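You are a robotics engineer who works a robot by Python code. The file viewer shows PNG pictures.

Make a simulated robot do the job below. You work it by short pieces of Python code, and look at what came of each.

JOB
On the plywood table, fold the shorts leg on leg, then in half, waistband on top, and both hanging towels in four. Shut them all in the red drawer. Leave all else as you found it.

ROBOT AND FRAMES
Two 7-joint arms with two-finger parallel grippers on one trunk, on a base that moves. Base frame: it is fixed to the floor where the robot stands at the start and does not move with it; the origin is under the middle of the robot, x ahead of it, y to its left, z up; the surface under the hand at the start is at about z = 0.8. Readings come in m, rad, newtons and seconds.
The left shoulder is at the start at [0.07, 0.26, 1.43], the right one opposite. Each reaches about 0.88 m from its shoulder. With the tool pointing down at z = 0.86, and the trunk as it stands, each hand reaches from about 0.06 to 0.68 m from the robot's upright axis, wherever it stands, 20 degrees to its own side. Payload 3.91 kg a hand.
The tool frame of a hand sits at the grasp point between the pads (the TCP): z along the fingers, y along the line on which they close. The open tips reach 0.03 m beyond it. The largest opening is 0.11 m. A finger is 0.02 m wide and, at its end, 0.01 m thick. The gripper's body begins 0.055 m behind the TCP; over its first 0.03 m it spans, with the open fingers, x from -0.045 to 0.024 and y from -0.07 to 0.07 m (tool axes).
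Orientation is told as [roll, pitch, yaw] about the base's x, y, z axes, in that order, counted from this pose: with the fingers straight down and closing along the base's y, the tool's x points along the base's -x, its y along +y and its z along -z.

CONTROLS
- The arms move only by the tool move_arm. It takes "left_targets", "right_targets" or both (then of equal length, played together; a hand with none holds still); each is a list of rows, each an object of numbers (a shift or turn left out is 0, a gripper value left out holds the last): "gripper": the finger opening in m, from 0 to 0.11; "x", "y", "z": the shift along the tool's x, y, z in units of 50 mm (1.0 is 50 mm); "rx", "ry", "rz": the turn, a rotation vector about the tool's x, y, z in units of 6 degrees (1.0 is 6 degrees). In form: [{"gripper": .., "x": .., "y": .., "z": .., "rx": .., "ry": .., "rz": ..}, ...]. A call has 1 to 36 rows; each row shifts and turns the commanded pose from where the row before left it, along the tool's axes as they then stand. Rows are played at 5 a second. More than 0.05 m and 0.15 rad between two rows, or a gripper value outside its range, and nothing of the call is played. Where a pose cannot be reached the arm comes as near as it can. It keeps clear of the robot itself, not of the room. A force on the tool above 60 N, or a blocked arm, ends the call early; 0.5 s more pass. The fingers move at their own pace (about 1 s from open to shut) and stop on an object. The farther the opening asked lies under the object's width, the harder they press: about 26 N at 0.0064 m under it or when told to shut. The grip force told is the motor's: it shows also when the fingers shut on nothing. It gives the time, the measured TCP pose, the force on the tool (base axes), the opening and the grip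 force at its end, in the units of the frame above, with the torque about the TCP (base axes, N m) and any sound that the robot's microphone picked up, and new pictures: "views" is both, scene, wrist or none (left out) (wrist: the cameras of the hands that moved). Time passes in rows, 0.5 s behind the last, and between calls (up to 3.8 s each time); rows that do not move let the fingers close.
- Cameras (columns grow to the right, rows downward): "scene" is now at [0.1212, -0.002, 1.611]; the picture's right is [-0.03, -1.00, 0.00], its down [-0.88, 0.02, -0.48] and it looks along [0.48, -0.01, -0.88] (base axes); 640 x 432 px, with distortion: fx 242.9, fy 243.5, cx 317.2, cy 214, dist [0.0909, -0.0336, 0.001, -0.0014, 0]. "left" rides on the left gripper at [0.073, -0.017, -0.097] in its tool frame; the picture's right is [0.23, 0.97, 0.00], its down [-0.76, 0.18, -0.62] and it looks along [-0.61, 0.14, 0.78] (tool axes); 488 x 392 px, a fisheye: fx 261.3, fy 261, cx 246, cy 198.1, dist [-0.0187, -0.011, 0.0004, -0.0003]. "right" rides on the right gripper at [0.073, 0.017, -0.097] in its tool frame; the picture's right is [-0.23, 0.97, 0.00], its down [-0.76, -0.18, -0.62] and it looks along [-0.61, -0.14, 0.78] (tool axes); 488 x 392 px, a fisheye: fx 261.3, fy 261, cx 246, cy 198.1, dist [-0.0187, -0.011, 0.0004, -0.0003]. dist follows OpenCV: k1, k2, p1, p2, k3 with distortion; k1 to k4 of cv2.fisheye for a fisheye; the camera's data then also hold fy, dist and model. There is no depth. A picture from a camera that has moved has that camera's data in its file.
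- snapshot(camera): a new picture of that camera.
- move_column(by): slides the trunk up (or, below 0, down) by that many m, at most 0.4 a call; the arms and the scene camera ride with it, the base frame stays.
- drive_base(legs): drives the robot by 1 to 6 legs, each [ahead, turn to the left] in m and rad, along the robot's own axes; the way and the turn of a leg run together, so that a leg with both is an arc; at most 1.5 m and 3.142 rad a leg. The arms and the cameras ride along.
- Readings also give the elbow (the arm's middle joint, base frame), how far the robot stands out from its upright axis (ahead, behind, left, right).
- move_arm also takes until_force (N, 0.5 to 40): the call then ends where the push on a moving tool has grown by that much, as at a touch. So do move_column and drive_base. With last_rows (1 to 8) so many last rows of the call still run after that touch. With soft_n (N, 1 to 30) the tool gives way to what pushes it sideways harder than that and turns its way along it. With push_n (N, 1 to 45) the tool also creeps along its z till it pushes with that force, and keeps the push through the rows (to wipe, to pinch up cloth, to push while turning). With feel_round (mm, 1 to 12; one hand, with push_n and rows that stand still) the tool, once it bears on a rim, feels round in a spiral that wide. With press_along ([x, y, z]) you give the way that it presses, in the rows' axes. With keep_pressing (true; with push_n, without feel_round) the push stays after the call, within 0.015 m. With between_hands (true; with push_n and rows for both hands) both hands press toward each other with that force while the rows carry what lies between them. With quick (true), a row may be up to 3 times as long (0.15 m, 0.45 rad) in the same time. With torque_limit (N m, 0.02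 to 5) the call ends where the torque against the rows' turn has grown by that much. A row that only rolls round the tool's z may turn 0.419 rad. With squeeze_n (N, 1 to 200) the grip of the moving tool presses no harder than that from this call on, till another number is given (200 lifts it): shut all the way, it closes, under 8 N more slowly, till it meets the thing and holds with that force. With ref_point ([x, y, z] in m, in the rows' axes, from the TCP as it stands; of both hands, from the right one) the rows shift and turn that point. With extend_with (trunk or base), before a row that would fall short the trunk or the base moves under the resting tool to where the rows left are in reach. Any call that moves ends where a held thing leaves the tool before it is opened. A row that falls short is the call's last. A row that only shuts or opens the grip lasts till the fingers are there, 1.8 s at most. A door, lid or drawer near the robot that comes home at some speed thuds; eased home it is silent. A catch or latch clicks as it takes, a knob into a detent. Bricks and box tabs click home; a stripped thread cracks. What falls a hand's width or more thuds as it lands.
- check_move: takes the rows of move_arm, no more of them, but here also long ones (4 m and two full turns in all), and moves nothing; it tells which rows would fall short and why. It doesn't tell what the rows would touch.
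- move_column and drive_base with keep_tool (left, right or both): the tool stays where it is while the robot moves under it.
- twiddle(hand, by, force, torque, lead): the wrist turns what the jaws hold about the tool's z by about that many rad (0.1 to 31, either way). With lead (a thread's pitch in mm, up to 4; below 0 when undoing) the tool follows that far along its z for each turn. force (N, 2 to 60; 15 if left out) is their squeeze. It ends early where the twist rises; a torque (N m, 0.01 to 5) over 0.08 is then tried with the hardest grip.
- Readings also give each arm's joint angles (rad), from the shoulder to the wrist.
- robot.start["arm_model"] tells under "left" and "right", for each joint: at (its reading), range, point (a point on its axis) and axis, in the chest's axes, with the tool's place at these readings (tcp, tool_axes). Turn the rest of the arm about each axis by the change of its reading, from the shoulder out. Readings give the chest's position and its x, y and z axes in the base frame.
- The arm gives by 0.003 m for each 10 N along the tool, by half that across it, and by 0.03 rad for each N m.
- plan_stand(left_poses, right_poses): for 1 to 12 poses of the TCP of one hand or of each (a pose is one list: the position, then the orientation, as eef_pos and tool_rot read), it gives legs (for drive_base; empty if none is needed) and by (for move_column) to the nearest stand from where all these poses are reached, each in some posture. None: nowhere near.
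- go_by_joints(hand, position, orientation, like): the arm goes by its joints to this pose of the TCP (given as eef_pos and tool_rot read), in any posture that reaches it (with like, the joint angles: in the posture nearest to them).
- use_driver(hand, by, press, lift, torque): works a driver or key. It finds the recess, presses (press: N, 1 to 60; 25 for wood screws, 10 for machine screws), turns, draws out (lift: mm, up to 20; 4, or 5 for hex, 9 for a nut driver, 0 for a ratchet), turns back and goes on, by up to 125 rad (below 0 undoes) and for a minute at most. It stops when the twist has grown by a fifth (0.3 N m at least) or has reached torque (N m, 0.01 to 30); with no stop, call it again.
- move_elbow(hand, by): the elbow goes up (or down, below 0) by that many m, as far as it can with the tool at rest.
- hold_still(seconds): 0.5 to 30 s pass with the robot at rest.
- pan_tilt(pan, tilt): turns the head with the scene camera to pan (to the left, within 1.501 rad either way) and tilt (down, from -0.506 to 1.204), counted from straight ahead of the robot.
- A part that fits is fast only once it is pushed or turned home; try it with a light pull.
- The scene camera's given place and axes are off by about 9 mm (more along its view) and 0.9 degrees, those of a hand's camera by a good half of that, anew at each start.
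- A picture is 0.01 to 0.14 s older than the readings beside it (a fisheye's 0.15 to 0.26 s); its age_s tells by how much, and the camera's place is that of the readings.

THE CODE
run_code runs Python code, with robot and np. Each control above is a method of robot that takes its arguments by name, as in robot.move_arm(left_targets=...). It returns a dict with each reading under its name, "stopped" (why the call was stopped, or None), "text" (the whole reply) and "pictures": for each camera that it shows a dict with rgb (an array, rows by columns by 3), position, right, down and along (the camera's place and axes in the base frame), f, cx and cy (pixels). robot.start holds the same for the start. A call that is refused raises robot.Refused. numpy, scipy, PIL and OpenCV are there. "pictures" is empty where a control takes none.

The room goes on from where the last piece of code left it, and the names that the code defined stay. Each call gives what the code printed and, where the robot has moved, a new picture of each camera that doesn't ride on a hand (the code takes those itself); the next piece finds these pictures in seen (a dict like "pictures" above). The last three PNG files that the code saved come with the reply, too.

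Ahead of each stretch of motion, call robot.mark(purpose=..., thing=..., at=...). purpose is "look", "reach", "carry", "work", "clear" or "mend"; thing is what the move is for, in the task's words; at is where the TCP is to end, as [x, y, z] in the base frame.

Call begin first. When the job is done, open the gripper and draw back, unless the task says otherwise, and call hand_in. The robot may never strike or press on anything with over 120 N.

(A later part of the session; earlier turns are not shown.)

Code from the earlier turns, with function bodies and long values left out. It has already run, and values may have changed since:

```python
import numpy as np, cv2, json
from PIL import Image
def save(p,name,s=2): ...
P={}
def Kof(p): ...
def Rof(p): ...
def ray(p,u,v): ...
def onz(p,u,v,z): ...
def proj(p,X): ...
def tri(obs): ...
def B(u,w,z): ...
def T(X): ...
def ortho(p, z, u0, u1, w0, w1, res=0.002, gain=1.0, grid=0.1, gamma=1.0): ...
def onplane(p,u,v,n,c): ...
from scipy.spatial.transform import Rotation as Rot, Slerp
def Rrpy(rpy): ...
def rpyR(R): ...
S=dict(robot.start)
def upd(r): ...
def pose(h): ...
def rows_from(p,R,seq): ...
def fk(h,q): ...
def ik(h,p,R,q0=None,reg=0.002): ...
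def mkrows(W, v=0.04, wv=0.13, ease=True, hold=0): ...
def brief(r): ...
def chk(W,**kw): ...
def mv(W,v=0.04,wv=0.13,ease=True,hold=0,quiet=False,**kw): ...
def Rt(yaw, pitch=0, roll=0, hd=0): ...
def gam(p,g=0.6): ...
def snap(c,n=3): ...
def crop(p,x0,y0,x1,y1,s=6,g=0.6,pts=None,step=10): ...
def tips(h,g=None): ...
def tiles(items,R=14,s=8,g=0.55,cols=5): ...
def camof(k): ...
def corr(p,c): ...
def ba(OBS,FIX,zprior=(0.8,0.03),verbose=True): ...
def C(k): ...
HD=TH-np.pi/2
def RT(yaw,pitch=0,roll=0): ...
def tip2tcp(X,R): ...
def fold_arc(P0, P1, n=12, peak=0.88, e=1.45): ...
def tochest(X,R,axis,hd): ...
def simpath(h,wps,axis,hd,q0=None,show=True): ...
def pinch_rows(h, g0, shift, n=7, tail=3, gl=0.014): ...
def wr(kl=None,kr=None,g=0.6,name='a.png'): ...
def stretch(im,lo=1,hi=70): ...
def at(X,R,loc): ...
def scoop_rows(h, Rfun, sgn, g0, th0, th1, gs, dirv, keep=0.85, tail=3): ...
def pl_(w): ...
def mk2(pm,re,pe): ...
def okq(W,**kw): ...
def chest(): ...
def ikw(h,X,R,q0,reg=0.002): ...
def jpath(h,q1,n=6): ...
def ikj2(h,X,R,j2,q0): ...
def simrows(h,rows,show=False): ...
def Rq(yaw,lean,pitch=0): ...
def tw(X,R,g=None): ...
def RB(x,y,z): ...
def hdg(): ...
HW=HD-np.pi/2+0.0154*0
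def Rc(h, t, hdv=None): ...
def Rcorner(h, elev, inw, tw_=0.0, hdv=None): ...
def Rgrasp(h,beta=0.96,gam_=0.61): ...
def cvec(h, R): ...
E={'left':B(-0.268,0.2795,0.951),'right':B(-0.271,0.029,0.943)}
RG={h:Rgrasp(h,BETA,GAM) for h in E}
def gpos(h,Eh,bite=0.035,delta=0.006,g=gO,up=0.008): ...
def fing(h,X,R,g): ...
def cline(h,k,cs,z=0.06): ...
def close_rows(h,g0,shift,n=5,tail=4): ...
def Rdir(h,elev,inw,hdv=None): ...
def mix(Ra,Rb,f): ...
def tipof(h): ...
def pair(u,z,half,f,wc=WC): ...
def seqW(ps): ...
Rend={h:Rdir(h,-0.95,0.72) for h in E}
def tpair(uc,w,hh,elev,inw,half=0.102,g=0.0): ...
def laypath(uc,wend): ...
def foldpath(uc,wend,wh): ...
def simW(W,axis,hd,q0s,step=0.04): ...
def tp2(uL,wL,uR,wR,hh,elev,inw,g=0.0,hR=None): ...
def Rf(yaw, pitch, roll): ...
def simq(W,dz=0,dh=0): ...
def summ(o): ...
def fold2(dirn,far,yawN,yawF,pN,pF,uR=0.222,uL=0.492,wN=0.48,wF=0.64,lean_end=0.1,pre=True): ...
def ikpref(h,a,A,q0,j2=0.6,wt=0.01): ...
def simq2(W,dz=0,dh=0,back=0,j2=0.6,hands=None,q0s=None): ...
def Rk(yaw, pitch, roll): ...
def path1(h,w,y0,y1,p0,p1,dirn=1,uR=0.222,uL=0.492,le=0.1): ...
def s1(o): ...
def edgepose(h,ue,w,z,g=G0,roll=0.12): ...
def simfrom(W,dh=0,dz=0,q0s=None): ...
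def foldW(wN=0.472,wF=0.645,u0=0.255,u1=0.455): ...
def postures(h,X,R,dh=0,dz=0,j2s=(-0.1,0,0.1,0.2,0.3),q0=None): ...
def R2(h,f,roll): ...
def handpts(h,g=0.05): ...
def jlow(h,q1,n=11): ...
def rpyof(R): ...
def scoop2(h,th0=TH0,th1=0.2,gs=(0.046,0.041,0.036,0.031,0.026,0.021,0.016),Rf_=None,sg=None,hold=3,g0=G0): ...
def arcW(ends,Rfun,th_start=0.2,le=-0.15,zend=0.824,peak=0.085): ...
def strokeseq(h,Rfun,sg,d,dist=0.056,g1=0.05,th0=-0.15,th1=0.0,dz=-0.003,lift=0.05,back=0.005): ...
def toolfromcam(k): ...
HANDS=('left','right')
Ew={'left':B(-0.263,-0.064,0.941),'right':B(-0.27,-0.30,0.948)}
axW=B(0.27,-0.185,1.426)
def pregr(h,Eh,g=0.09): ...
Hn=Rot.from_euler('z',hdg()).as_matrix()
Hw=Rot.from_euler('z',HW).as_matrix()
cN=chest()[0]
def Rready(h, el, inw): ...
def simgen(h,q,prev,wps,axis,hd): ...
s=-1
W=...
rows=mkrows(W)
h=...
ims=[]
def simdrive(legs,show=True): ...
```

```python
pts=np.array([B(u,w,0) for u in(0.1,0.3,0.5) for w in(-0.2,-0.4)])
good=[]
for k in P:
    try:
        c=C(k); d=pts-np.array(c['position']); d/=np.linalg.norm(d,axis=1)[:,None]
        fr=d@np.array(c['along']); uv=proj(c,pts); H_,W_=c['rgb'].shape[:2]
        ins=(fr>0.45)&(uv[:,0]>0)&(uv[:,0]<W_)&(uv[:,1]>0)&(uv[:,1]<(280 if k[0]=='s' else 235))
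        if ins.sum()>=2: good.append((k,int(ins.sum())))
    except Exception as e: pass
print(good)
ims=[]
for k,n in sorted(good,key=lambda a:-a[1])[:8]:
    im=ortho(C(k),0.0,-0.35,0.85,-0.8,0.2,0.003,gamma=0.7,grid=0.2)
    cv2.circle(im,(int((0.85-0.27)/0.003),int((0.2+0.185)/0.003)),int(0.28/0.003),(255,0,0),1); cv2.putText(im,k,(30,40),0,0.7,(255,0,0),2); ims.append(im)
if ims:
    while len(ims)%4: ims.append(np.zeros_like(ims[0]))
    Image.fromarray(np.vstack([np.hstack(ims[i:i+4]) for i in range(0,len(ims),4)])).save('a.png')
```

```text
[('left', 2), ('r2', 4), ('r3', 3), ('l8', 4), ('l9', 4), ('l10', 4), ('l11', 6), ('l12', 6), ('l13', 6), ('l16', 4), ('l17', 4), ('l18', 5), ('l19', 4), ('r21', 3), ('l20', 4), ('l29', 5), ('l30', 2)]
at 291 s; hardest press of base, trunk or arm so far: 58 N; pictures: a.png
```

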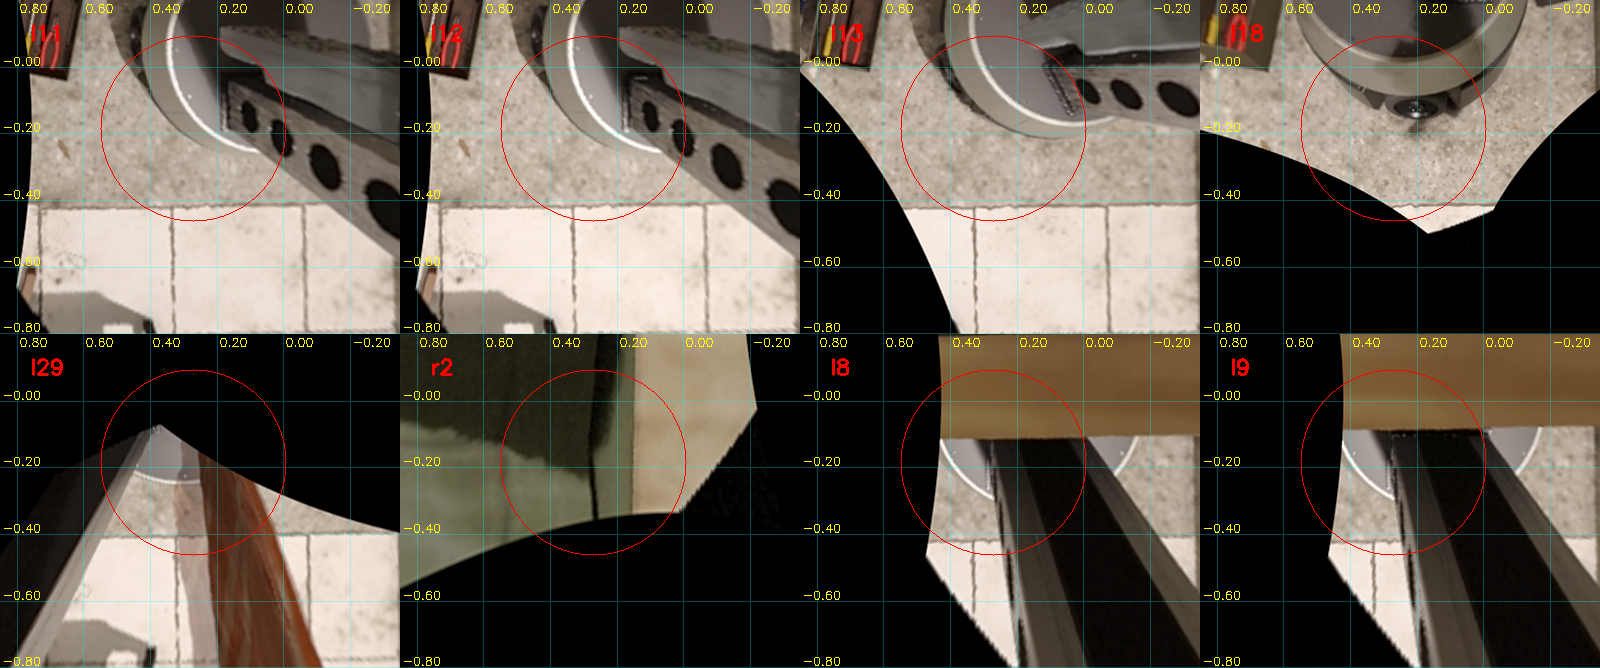

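```python
legs=[[-0.371,-0.76],[0,-1.195]]
simdrive(legs)
robot.mark(purpose='reach',thing='white towel',at=[float(x) for x in Ew['left']])
r=upd(robot.drive_base(legs=legs)); brief(r); print(S['stands out'],hdg()-HW)
P['s43']=snap('scene',4); save(P['s43'],'now.png')
wr('l43','r45')
```

```text
end [ 0.27  -0.184 -1.557] u range 0.238 0.27
stopped: None
left T [-0.0924 -0.0151  0.9595] rpy [0.836, -0.339, 1.805] F [-0.2, -1.0, 3.2] open 0.0897 grip 0.0 elbowT [0.0855 0.3476 1.191 ] q [0.478, 0.887, -1.726, 2.145, 0.545, -0.684, -0.48]
right T [-0.0968 -0.3432  0.9593] rpy [-0.775, -0.365, -0.653] F [0.2, -0.3, -0.5] open 0.0897 grip 0.0 elbowT [ 0.2882 -0.5319  1.068 ] q [-0.349, 0.223, -0.045, 2.147, -0.803, -0.773, -0.684]
base [0.1215, 0.3042, -2.554] chest [ 0.2646 -0.189   1.4258] t 296.7
  + hardest press of base, trunk or arm so far : 58 N
  + stops so far : 2
[0.42, 0.28, 0.6, 0.4] 0.013236539129569458
at 297 s; hardest press of base, trunk or arm so far: 58 N; pictures: scene, now.png, a.png
```

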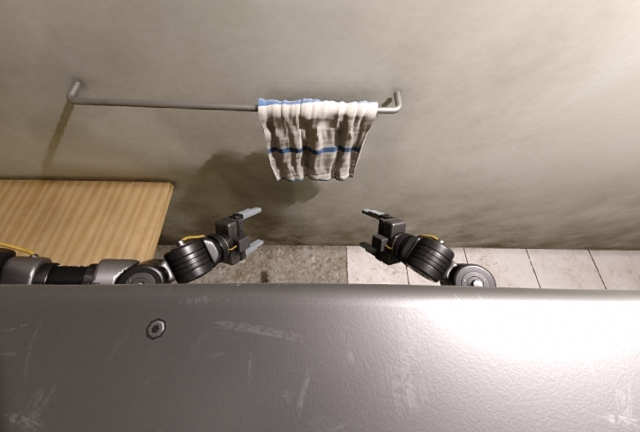

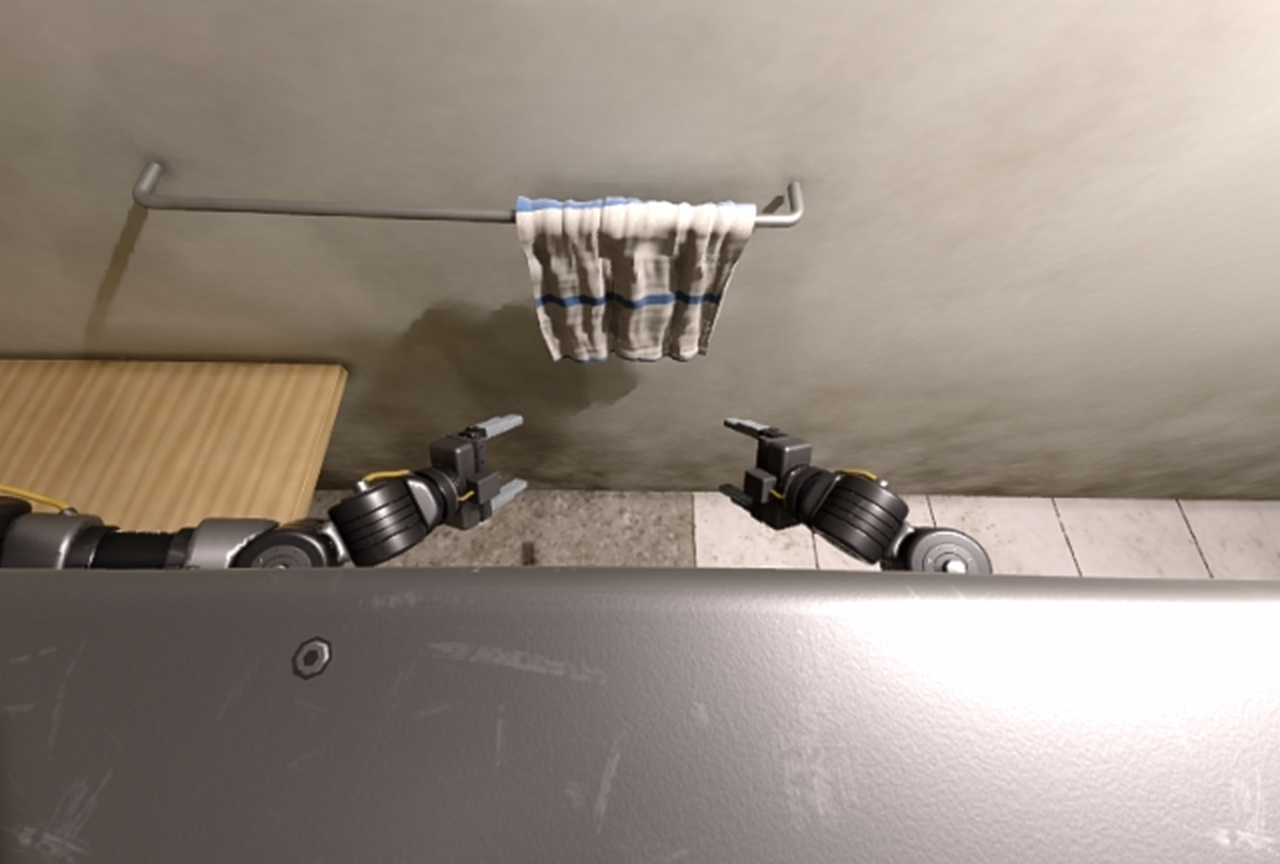

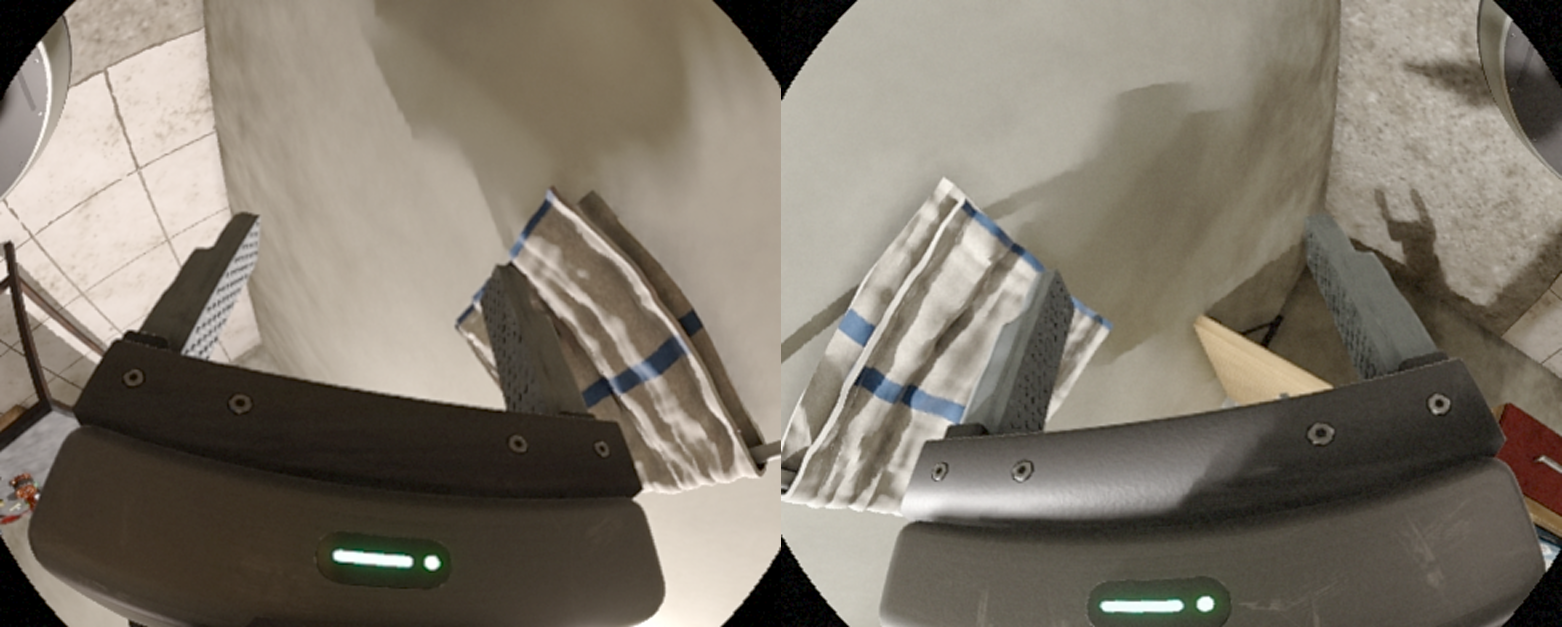

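```python
P['l43']=snap('left',4); P['r45']=snap('right',4)
Image.fromarray(np.hstack([crop(P['l43'],270,100,400,230,s=6,g=0.8),crop(P['r45'],85,95,215,225,s=6,g=0.8)])).save('c.png')
Image.fromarray(crop(P['s43'],250,130,390,195,s=10,g=0.8)).save('b.png')
```

```text
at 297 s; hardest press of base, trunk or arm so far: 58 N; pictures: c.png, b.png
```

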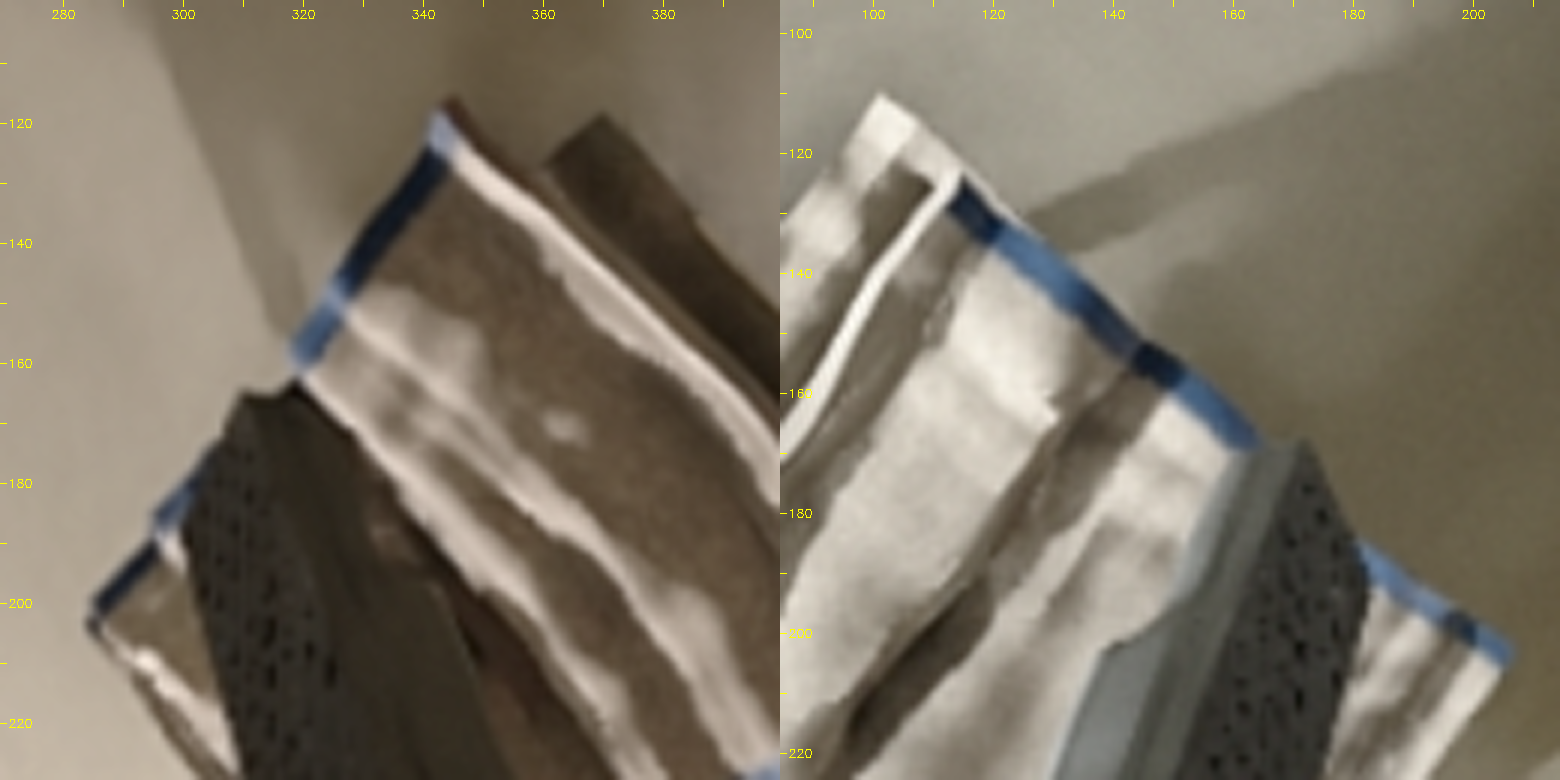

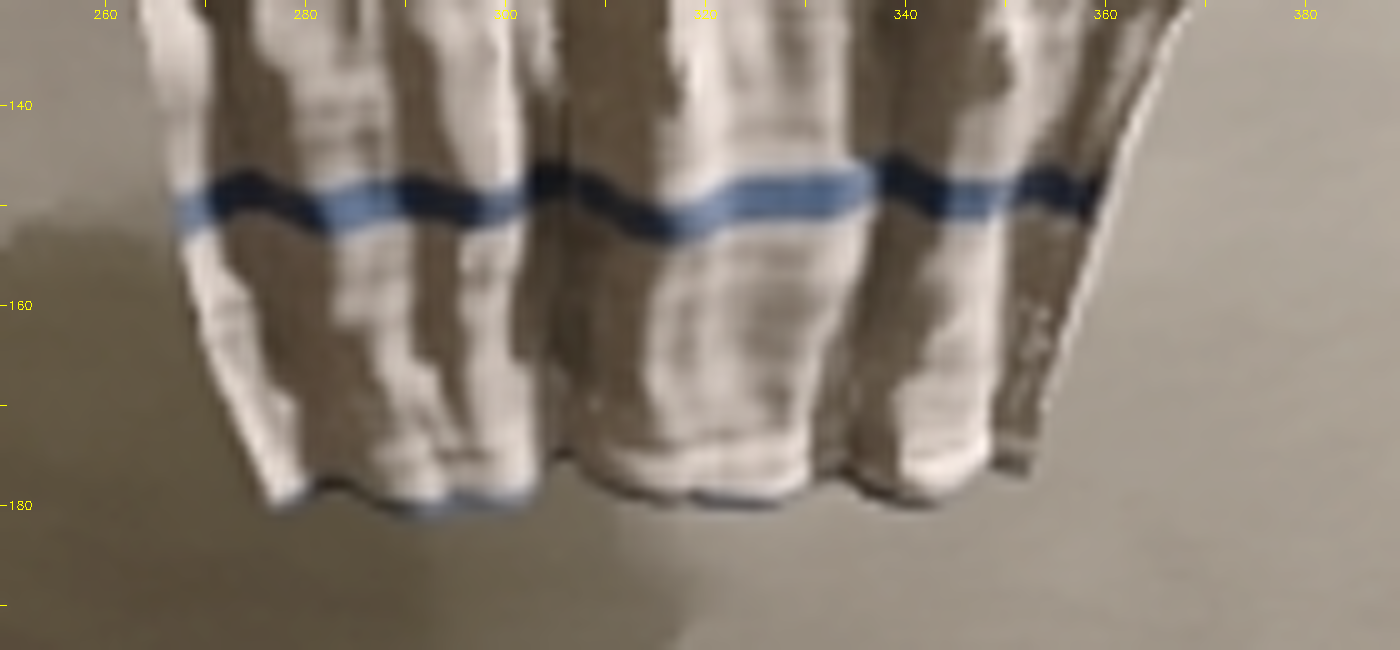

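```python
XL,eL=tri([(C('l43'),344,116.5),(C('r45'),206.5,203),(C('s43'),277,180)])
XR,eR=tri([(C('r45'),114,123.5),(C('s43'),352,176.5)])
print(T(XL),eL,T(XR),eR,proj(C('l43'),XR[None]))
for n,c,px in(('BL',C('l43'),(370,118.5)),('BR',C('r45'),(101,110))):
    o,d=ray(c,*px)
    for u in(-0.28,-0.29,-0.30):
        t=(u-T(o)[0])/T(d)[0]; print(n,T(o+t*d).round(3))
Ew={'left':XL,'right':XR}
W={h:[pregr(h,Ew[h])] for h in HANDS}
rows=mkrows(W)
for h in HANDS:
    qs,els=simrows(h,rows[h+'_targets']); print(qs[-1].round(2),T(W[h][0][0]))
    p,R,_=W[h][0]; print([T(x).round(3).tolist() for x in p+handpts(h,0.09)@R.T])
chk(W)
```

```text
[-0.2659 -0.0652  0.9368] [0.0007, 0.0008, 0.001] [-0.2776 -0.3017  0.9505] [0.0011, 0.0011] [[284.507  204.5971]]
BL [-0.28  -0.051  0.957]
BL [-0.29  -0.058  0.956]
BL [-0.3   -0.064  0.955]
BR [-0.28  -0.325  0.951]
BR [-0.29  -0.319  0.95 ]
BR [-0.3   -0.313  0.948]
left sim: minJ2 0.38 J5 0.6 1.24 J6 -0.66 0.76 err 0.0 elbow u 0.06 0.1 zmin 1.09
[ 0.4   0.38 -1.65  0.8   1.24  0.76 -1.59] [-0.1996 -0.04    0.9356]
[[-0.111, -0.027, 0.956], [-0.225, 0.048, 0.929], [-0.111, -0.051, 0.892], [-0.225, 0.025, 0.864], [-0.141, 0.059, 1.006], [-0.182, 0.086, 0.996], [-0.172, -0.089, 0.964], [-0.262, -0.03, 0.943], [-0.172, -0.096, 0.945], [-0.262, -0.037, 0.924]]
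right sim: minJ2 0.1 J5 -0.75 -0.42 J6 -0.75 0.89 err 0.0 elbow u 0.13 0.32 zmin 1.06
[ 0.09  0.36 -0.49  1.15 -0.45  0.89 -2.81] [-0.2113 -0.3269  0.9493]
[[-0.237, -0.415, 0.943], [-0.122, -0.34, 0.97], [-0.237, -0.392, 0.878], [-0.122, -0.316, 0.905], [-0.194, -0.453, 1.01], [-0.153, -0.426, 1.02], [-0.274, -0.337, 0.956], [-0.183, -0.278, 0.978], [-0.274, -0.33, 0.938], [-0.183, -0.271, 0.959]]
18 rows: every row is in reach
at 297 s; hardest press of base, trunk or arm so far: 58 N; pictures: scene
```

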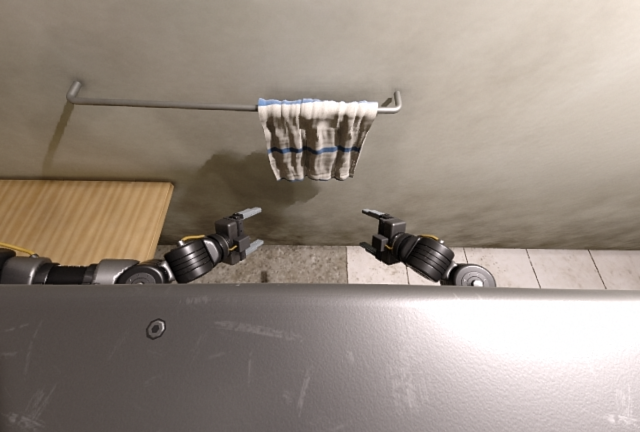

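```python
robot.mark(purpose='reach',thing='white towel',at=[float(x) for x in W['left'][0][0]])
mv(W)
P['l44']=snap('left',4); P['r46']=snap('right',4); P['s44']=snap('scene',4)
Image.fromarray(np.hstack([crop(P['l44'],110,50,270,210,s=5,g=0.8,pts=proj(C('l44'),XL[None])),crop(P['r46'],230,50,390,210,s=5,g=0.8,pts=proj(C('r46'),XR[None]))])).save('c.png')
wr('l44','r46',g=0.8)
```

```text
stopped: None
left T [-0.1991 -0.0404  0.9362] rpy [2.532, 1.22, 2.147] F [3.4, -1.2, 2.2] open 0.0897 grip 0.2 elbowT [0.0635 0.1867 1.09  ] q [0.391, 0.384, -1.632, 0.81, 1.213, 0.777, -1.613]
right T [-0.2107 -0.3266  0.949 ] rpy [-2.533, 1.216, -0.995] F [0.7, -1.4, -1.1] open 0.0897 grip 0.0 elbowT [ 0.1291 -0.566   1.071 ] q [0.093, 0.358, -0.492, 1.147, -0.45, 0.897, -2.812]
base [0.1215, 0.3042, -2.554] chest [ 0.2653 -0.1891  1.4262] t 300.8
  + left joints allow a turn about the tool's z of : [1.571, -6.283]
  + right joints allow a turn about the tool's z of : [6.283, -1.396]
  + hardest press of base, trunk or arm so far : 58 N
  + stops so far : 2
at 301 s; hardest press of base, trunk or arm so far: 58 N; pictures: scene, c.png, a.png
```

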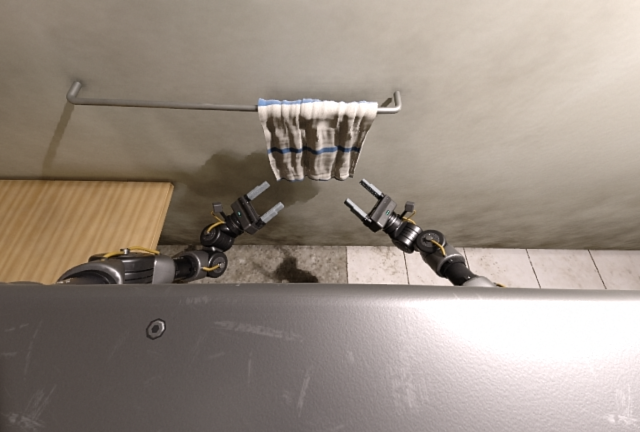

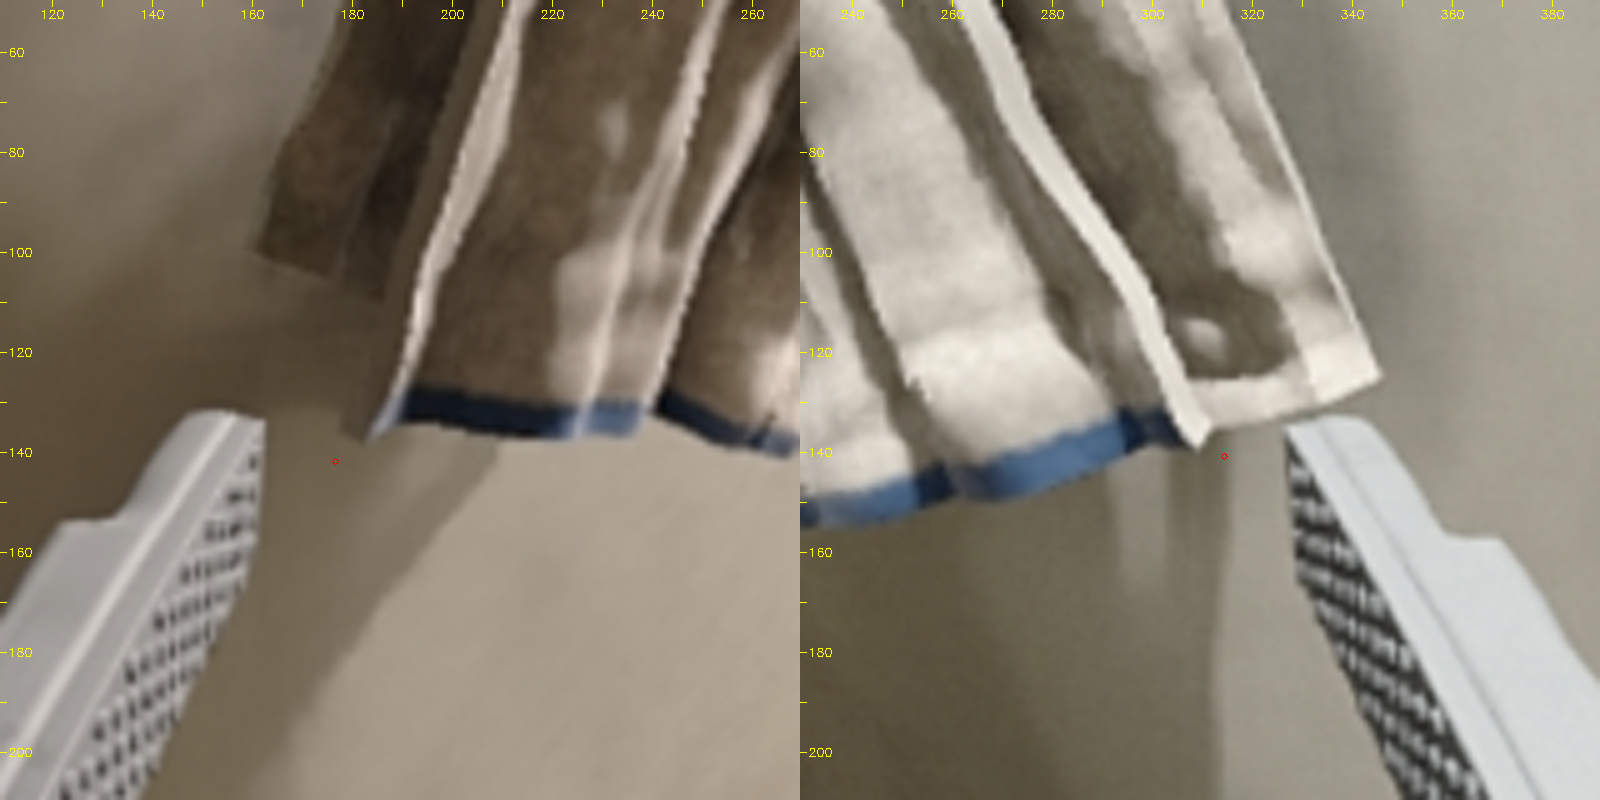

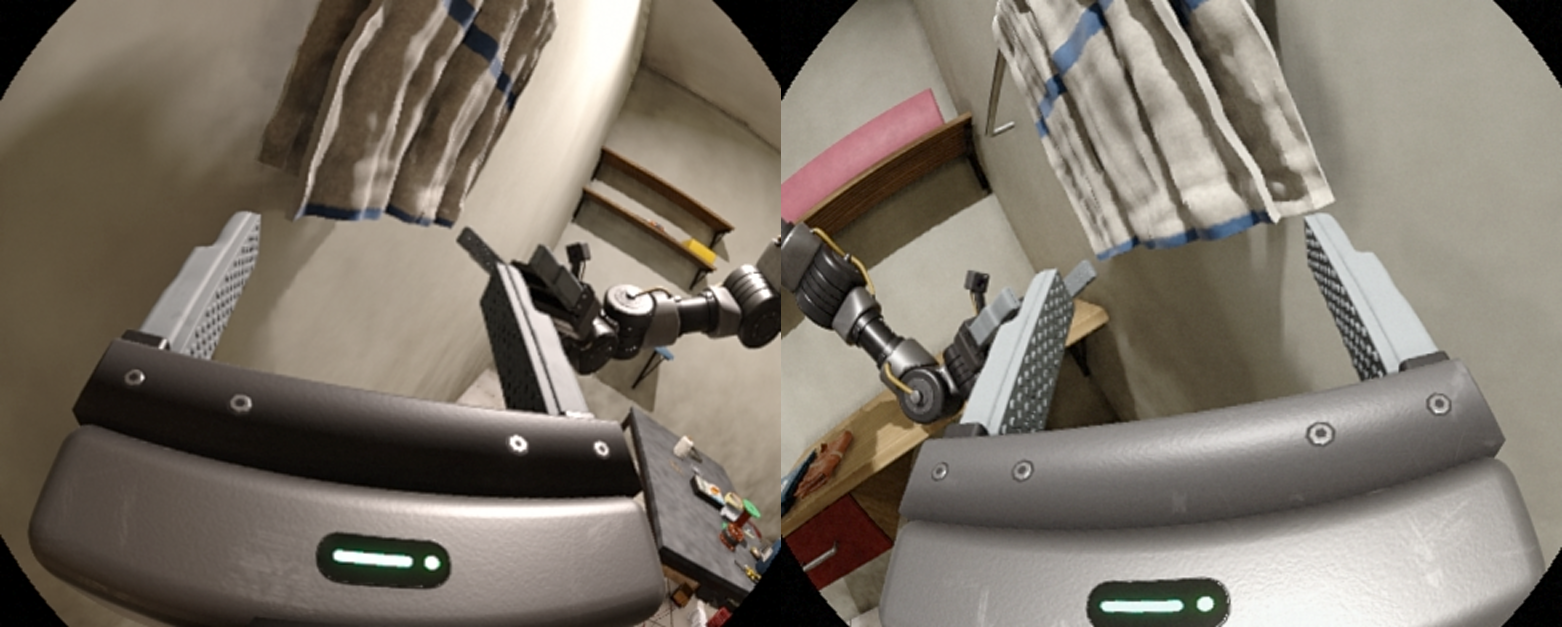

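```python
FLc,e1=tri([(C('l43'),344,116.5),(C('l44'),180,137.5)]); BLc,e2=tri([(C('l43'),370,118.5),(C('l44'),160.5,100)])
FRc,e3=tri([(C('r45'),114,123.5),(C('r46'),310,138.5)]); BRc,e4=tri([(C('r45'),101,110),(C('r46'),346,125)])
FLc3,e5=tri([(C('l43'),344,116.5),(C('l44'),180,137.5),(C('r45'),206.5,203)])
for n,h,X,e in(('FL','left',FLc,e1),('FL3','left',FLc3,e5),('BL','left',BLc,e2),('FR','right',FRc,e3),('BR','right',BRc,e4)):
    p,R=pose(h); l=R.T@(X-p); print(n,T(X),e,'tool',l.round(4),'to wall side',round(float((X-p)@cvec(h,R)),4))
# where the pads are seen vs. model
for h,k in(('left','l44'),('right','r46')):
    p,R=pose(h); c=cvec(h,R)
    print(h,proj(C(k),np.array([p+c*0.045+R[:,2]*0.03+R[:,0]*x for x in(0.01,0,-0.01)])).round(1))
# reference: orange grasp, wall-side finger face at the end of advance relative to front corner
for h,k in(('left','l26'),('right','r30')):
    p,R=toolfromcam(k); l=R.T@(E[h]-p); print('orange',h,l.round(4),round(float((E[h]-p)@cvec(h,R)),4))
```

```text
FL [-0.2619 -0.0622  0.94  ] [0.0015, 0.0015] tool [-0.0039 -0.0389  0.0538] to wall side 0.0389
FL3 [-0.2662 -0.0665  0.9381] [0.0012, 0.0023, 0.0014] tool [-0.0072 -0.0405  0.059 ] to wall side 0.0405
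BL [-0.2836 -0.0532  0.9587] [0.0017, 0.0017] tool [ 0.0167 -0.0579  0.0646] to wall side 0.0579
FR [-0.2707 -0.3072  0.9534] [0.0013, 0.0013] tool [-0.0026  0.0379  0.0506] to wall side 0.0379
BR [-0.3056 -0.3092  0.949 ] [0.002, 0.002] tool [-0.0061  0.0685  0.0677] to wall side 0.0685
left [[162.8 134.3]
 [161.5 149.2]
 [160.6 163.2]]
right [[329.  134.4]
 [330.2 150.1]
 [331.  164.8]]
orange left [-0.0142 -0.036  -0.0005] 0.036
orange right [-0.0283  0.0377 -0.0022] 0.0377
at 301 s; hardest press of base, trunk or arm so far: 58 N; pictures: none, as the robot has not moved
```

```python
W={}
for h,adv,dc,dx in(('left',0.056,0.003,0.009),('right',0.054,0.003,0.011)):
    p,R=pose(h); c=cvec(h,R)
    W[h]=[(p+R[:,2]*0.018+c*dc+R[:,0]*dx,R,0.09),(p+R[:,2]*adv+c*dc+R[:,0]*dx,R,0.09)]
    print(h,T(W[h][1][0]+R[:,2]*0.03+c*0.057))
if chk(W,v=0.012):
    mv(W,v=0.012)
    P['l45']=snap('left',4); P['r47']=snap('right',4)
    wr('l45','r47',g=0.8)
    Image.fromarray(np.hstack([crop(P['l45'],100,70,260,230,s=5,g=0.8),crop(P['r47'],230,70,390,230,s=5,g=0.8)])).save('c.png')
```

```text
left [-0.2976 -0.0712  0.9571]
right [-0.3079 -0.298   0.9713]
6 rows: every row is in reach
stopped: None
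left T [-0.2343 -0.0794  0.9593] rpy [2.527, 1.22, 2.142] F [3.4, -1.3, 2.3] open 0.0897 grip 0.1 elbowT [0.031  0.1799 1.103 ] q [0.494, 0.365, -1.712, 0.897, 1.136, 0.646, -1.679]
right T [-0.2441 -0.2908  0.974 ] rpy [-2.527, 1.216, -0.99] F [0.6, -0.7, -1.4] open 0.0897 grip 0.1 elbowT [ 0.1076 -0.5513  1.07  ] q [0.155, 0.321, -0.545, 1.194, -0.356, 0.792, -2.728]
base [0.1215, 0.3042, -2.554] chest [ 0.2648 -0.1891  1.4256] t 302.5
  + left joints allow a turn about the tool's z of : [1.571, -6.283]
  + right joints allow a turn about the tool's z of : [6.283, -1.396]
  + hardest press of base, trunk or arm so far : 58 N
  + stops so far : 2
at 303 s; hardest press of base, trunk or arm so far: 58 N; pictures: scene, a.png, c.png
```

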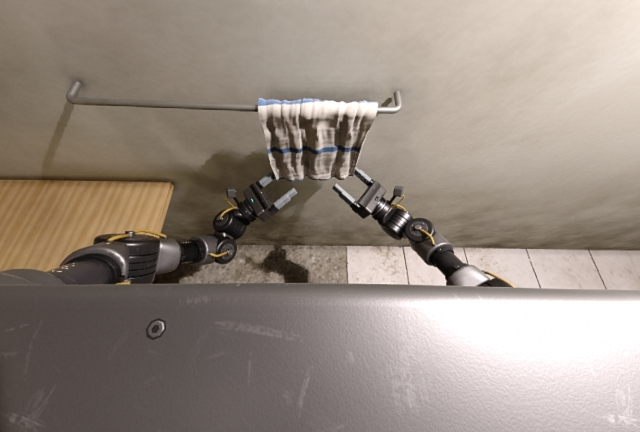

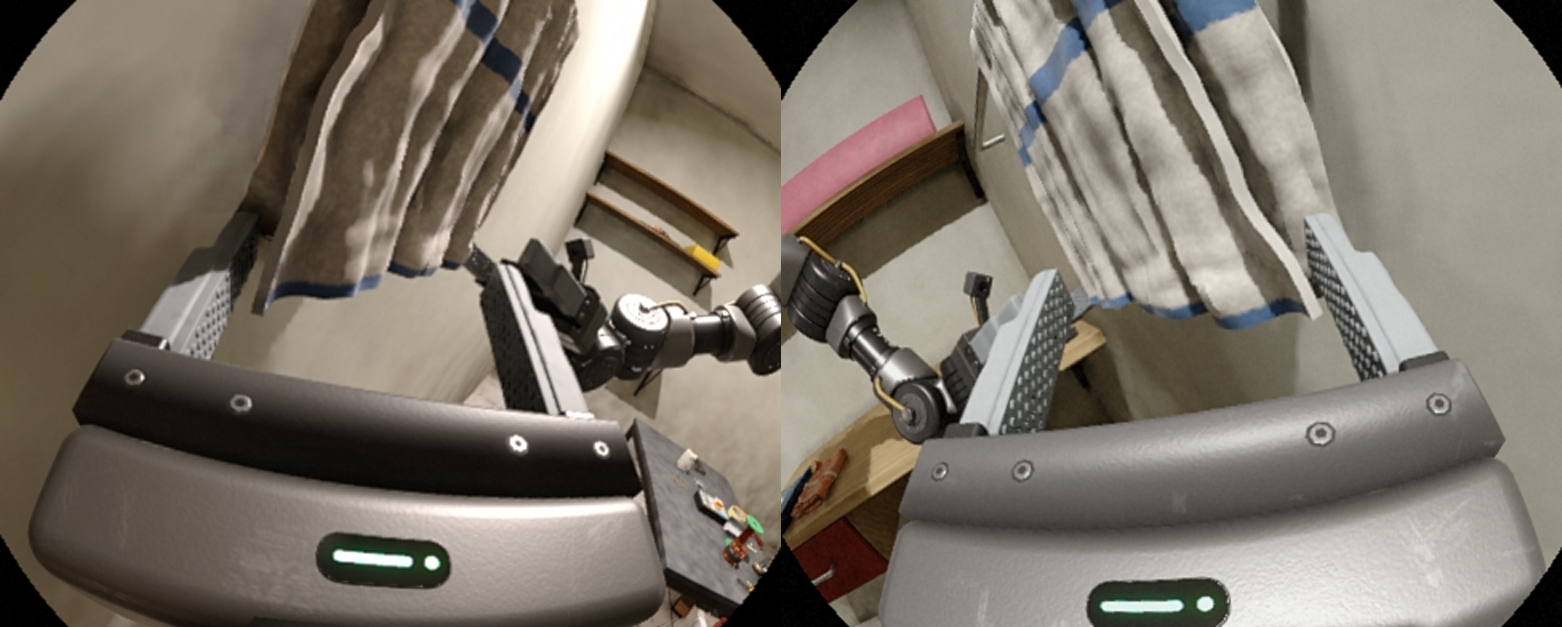

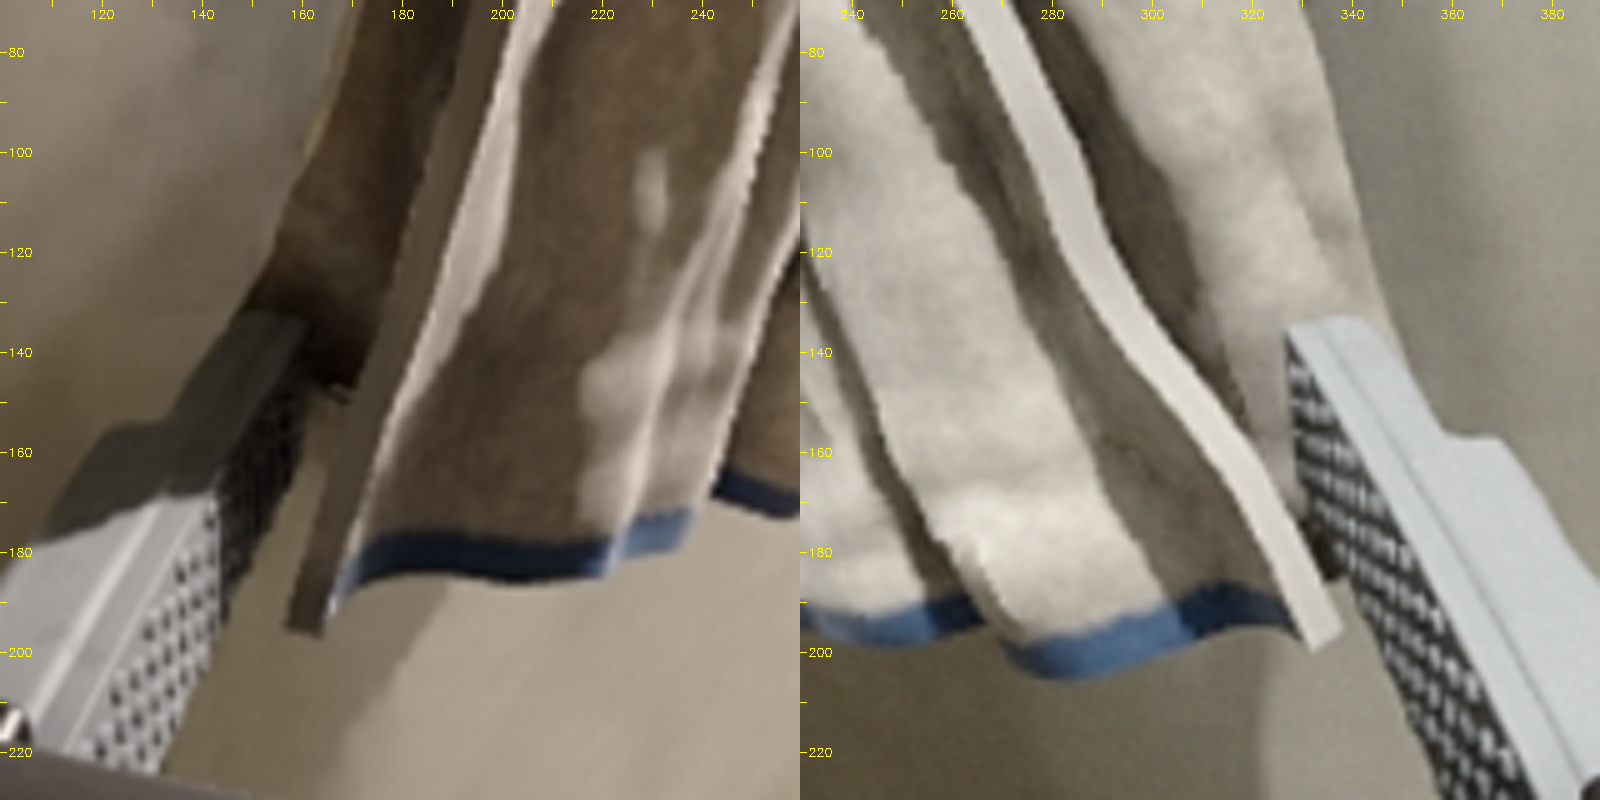

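```python
a,e=tri([(C('l43'),344,116.5),(C('l44'),180,137.5),(C('l45'),160.5,196)]); b,e2=tri([(C('r45'),114,123.5),(C('r46'),310,138.5),(C('r47'),335,197.5)])
loc={}
for h,X,ee in(('left',a,e),('right',b,e2)):
    p,R=pose(h); loc[h]=R.T@(X-p); print(h,loc[h].round(4),ee)
rows={}
for h in HANDS:
    p,R=pose(h); adv=float(np.clip(loc[h][2]+0.006,0,0.01))
    rows[h+'_targets']=close_rows(h,0.09,cvec(h,R)*0.028+R[:,2]*adv)
t=robot.check_move(**rows)['text']; print(t)
if t.startswith('every') and all(abs(loc[h][2])<0.012 for h in HANDS):
    r=upd(robot.move_arm(**rows)); brief(r)
    wr('l46','r48',g=0.8)
```

```text
left [-0.0152 -0.0379  0.0044] [0.0019, 0.0017, 0.0008]
right [-0.0176  0.0391  0.0075] [0.0015, 0.0033, 0.0026]
every row is in reach
stopped: None
left T [-0.2622 -0.0714  0.9565] rpy [2.531, 1.22, 2.143] F [3.4, -1.0, 2.3] open 0.0034 grip 25.3 elbowT [0.0255 0.1572 1.098 ] q [0.49, 0.302, -1.595, 0.731, 1.101, 0.761, -1.602]
right T [-0.2727 -0.2981  0.9717] rpy [-2.529, 1.222, -0.993] F [0.9, -1.3, -1.3] open 0.0031 grip 24.6 elbowT [ 0.0788 -0.5474  1.077 ] q [0.237, 0.312, -0.567, 1.082, -0.363, 0.838, -2.712]
base [0.1215, 0.3042, -2.554] chest [ 0.2649 -0.1892  1.4256] t 305.1
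  + left_mean force : [3.36, -1.1, 2.33]
  + right_mean force : [0.88, -1.25, -1.27]
  + left joints allow a turn about the tool's z of : [1.745, -6.283]
  + right joints allow a turn about the tool's z of : [6.283, -1.745]
  + hardest press of base, trunk or arm so far : 58 N
  + stops so far : 2
at 306 s; hardest press of base, trunk or arm so far: 58 N; pictures: scene, a.png
```

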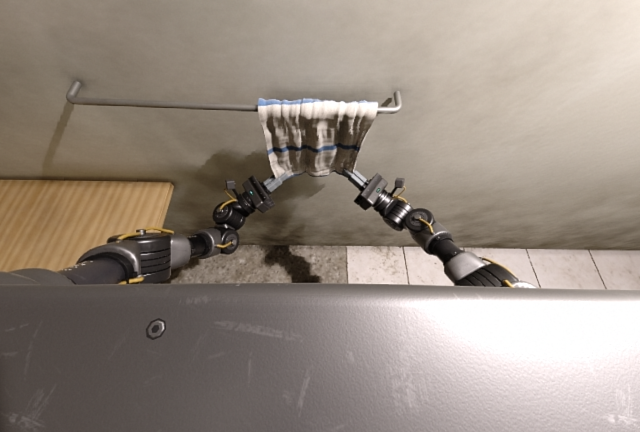

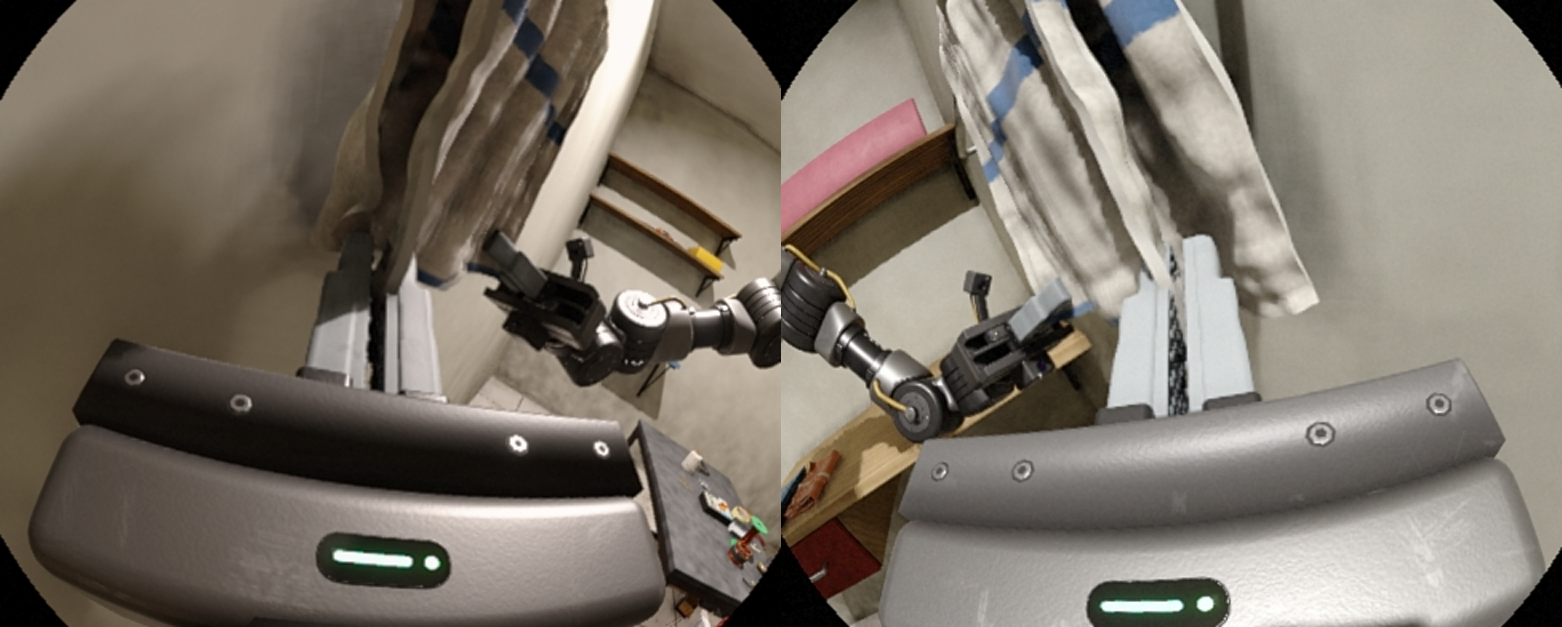

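```python
print([T(tipof(h)) for h in HANDS])
def pair2(u,z,half,f,wc): return {h:tw(B(u,wc+(half if h=='left' else -half),z),mix(RG[h],Rend[h],f),0.0) for h in HANDS}
wc=-0.187
variants={'old':[(-0.22,0.985,0.1),(-0.12,1.0,.35),(-0.06,.995,.52),(0.02,.975,.75),(0.105,.95,1.0)],
 'early':[(-0.22,0.985,0.15),(-0.12,1.0,.55),(-0.06,.995,.8),(0.02,.975,1.0),(0.105,.95,1.0)],
 'late':[(-0.22,0.985,0.05),(-0.12,1.0,.2),(-0.06,.995,.35),(0.02,.975,.6),(0.105,.95,1.0)],
 'low':[(-0.22,0.96,0.1),(-0.12,0.96,.35),(-0.06,.955,.52),(0.02,.95,.75),(0.105,.95,1.0)]}
for n,v in variants.items():
    W=seqW([pair2(u,z,0.1,f,wc) for u,z,f in v])
    for h in HANDS:
        qs,es,el=simgen(h,np.array(S[h+'_joint angles']),pose(h),W[h],chest()[0],hdg())
        print(n,h,es.max().round(4),qs[-1].round(2),'J4max',qs[:,3].max().round(2),'elb',el[-1].round(2))
print([T(Rdir(h,-0.95,0.72,HW)[:,2]).round(2) for h in HANDS],[Rot.from_matrix(Rend[h].T@Rdir(h,-0.95,0.72,HW)).magnitude() for h in HANDS])
```

```text
[array([-0.2793, -0.0946,  0.9649]), array([-0.2899, -0.275 ,  0.9801])]
old left 0.0 [ 0.17  0.84 -2.04  2.31  0.91 -0.46 -0.86] J4max 2.31 elb [ 0.1   0.52 -0.27]
old right 0.0 [-0.87  0.45 -0.31  2.31 -0.4  -0.45 -0.89] J4max 2.31 elb [-0.17 -0.42 -0.25]
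early left 0.0 [ 0.14  0.85 -1.98  2.31  0.87 -0.46 -0.86] J4max 2.36 elb [ 0.09  0.53 -0.27]
early right 0.0 [-0.87  0.43 -0.29  2.31 -0.42 -0.45 -0.89] J4max 2.36 elb [-0.18 -0.41 -0.25]
late left 0.0 [ 0.2   0.83 -2.08  2.31  0.94 -0.46 -0.86] J4max 2.31 elb [ 0.11  0.52 -0.27]
late right 0.0 [-0.86  0.46 -0.32  2.31 -0.39 -0.45 -0.89] J4max 2.31 elb [-0.17 -0.42 -0.25]
low left 0.0 [ 0.14  0.85 -1.98  2.31  0.87 -0.46 -0.86] J4max 2.31 elb [ 0.09  0.53 -0.27]
low right 0.0 [-0.88  0.41 -0.26  2.31 -0.46 -0.45 -0.89] J4max 2.31 elb [-0.18 -0.4  -0.25]
[array([-0.44, -0.66, -0.61]), array([-0.44,  0.66, -0.61])] [0.0, 0.0]
at 306 s; hardest press of base, trunk or arm so far: 58 N; pictures: none, as the robot has not moved
```

```python
v=[(-0.225,0.97,0.1),(-0.12,0.985,.38),(-0.06,.98,.56),(0.02,.965,.8),(0.105,.95,1.0)]
Wp=seqW([pair2(u,z,hf,f,wc) for (u,z,f),hf in zip(v,(0.094,0.098,0.099,0.1,0.1))])
axT=B(0.27,0.17,1.426); HTt=Rot.from_euler('z',HD).as_matrix()
def layW(uc,wend=0.85,half=0.1):
    return [tp2(uc+0.03+half,0.36,uc+0.03-half,0.36,0.13,-0.95,0.72),tp2(uc+half,0.48,uc-half,0.48,0.09,-1.0,0.72),tp2(uc+half,0.66,uc-half,0.66,0.10,-1.05,0.72),tp2(uc+half,wend,uc-half,wend,0.16,-0.95,0.72)]
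uc=0.19
fp=[tp2(uc+0.1,w,uc-0.1,w,hh,e,i) for w,hh,e,i in((0.755,0.195,-0.9,0.72),(0.655,0.19,-0.85,0.7),(0.555,0.12,-0.9,0.66),(0.46,0.028,-0.95,0.62))]
for h in HANDS:
    qs,es,el=simgen(h,np.array(S[h+'_joint angles']),pose(h),Wp[h],chest()[0],hdg()); q=qs[-1]
    p,R,_=fk(h,q); prev=(HTt@p+axT,HTt@R); print(h,q.round(2),T(prev[0]).round(3))
    for wp in layW(uc)+fp:
        qs,es,el=simgen(h,q,prev,[wp[h]],axT,HD); q=qs[-1]; prev=wp[h][:2]
        print('   ',es.max().round(4),q.round(2),T(HTt@el[-1]+axT).round(2))
```

```text
left [ 0.15  0.85 -2.    2.31  0.88 -0.46 -0.86] [0.39  0.318 0.969]
    0.0 [ 0.2   0.69 -1.95  2.21  0.86 -0.57 -0.79] [0.75 0.29 1.12]
    0.0 [ 0.53  0.61 -1.88  1.97  0.41 -0.61 -0.2 ] [0.72 0.4  1.14]
    0.0 [ 0.86  0.52 -1.76  1.63 -0.08 -0.35  0.31] [0.69 0.5  1.2 ]
    0.0 [ 1.08  0.33 -1.68  1.1  -0.24  0.02  0.36] [0.62 0.56 1.25]
    0.0 [ 1.05  0.52 -1.69  1.63 -0.17 -0.33  0.35] [0.69 0.54 1.25]
    0.0 [ 0.91  0.61 -1.75  1.93  0.04 -0.62  0.14] [0.72 0.49 1.22]
    0.0 [ 0.65  0.59 -1.84  1.96  0.35 -0.69 -0.15] [0.71 0.44 1.16]
    0.0 [ 0.4   0.51 -1.92  1.77  0.61 -0.6  -0.33] [0.69 0.37 1.1 ]
right [-0.87  0.43 -0.29  2.31 -0.43 -0.45 -0.89] [0.15  0.315 0.969]
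    0.0 [-0.79  0.57 -0.22  2.23 -0.49 -0.33 -0.73] [-0.19  0.03  1.18]
    0.0 [-0.39  0.61 -0.26  1.98 -0.69 -0.29 -0.48] [-0.2   0.15  1.12]
    0.0 [ 0.17  0.54 -0.36  1.58 -0.95 -0.28 -0.3 ] [-0.17  0.33  1.11]
    0.0 [ 0.7   0.4  -0.47  0.95 -0.99 -0.15 -0.49] [-0.12  0.49  1.17]
    0.0 [ 0.4   0.53 -0.35  1.57 -1.01 -0.29 -0.25] [-0.17  0.39  1.13]
    0.0 [ 0.08  0.6  -0.27  1.93 -0.9  -0.37 -0.24] [-0.2   0.3   1.11]
    0.0 [-0.24  0.58 -0.24  1.98 -0.71 -0.39 -0.46] [-0.19  0.19  1.11]
    0.0 [-0.46  0.49 -0.27  1.83 -0.51 -0.28 -0.77] [-0.16  0.12  1.11]
at 306 s; hardest press of base, trunk or arm so far: 58 N; pictures: none, as the robot has not moved
```

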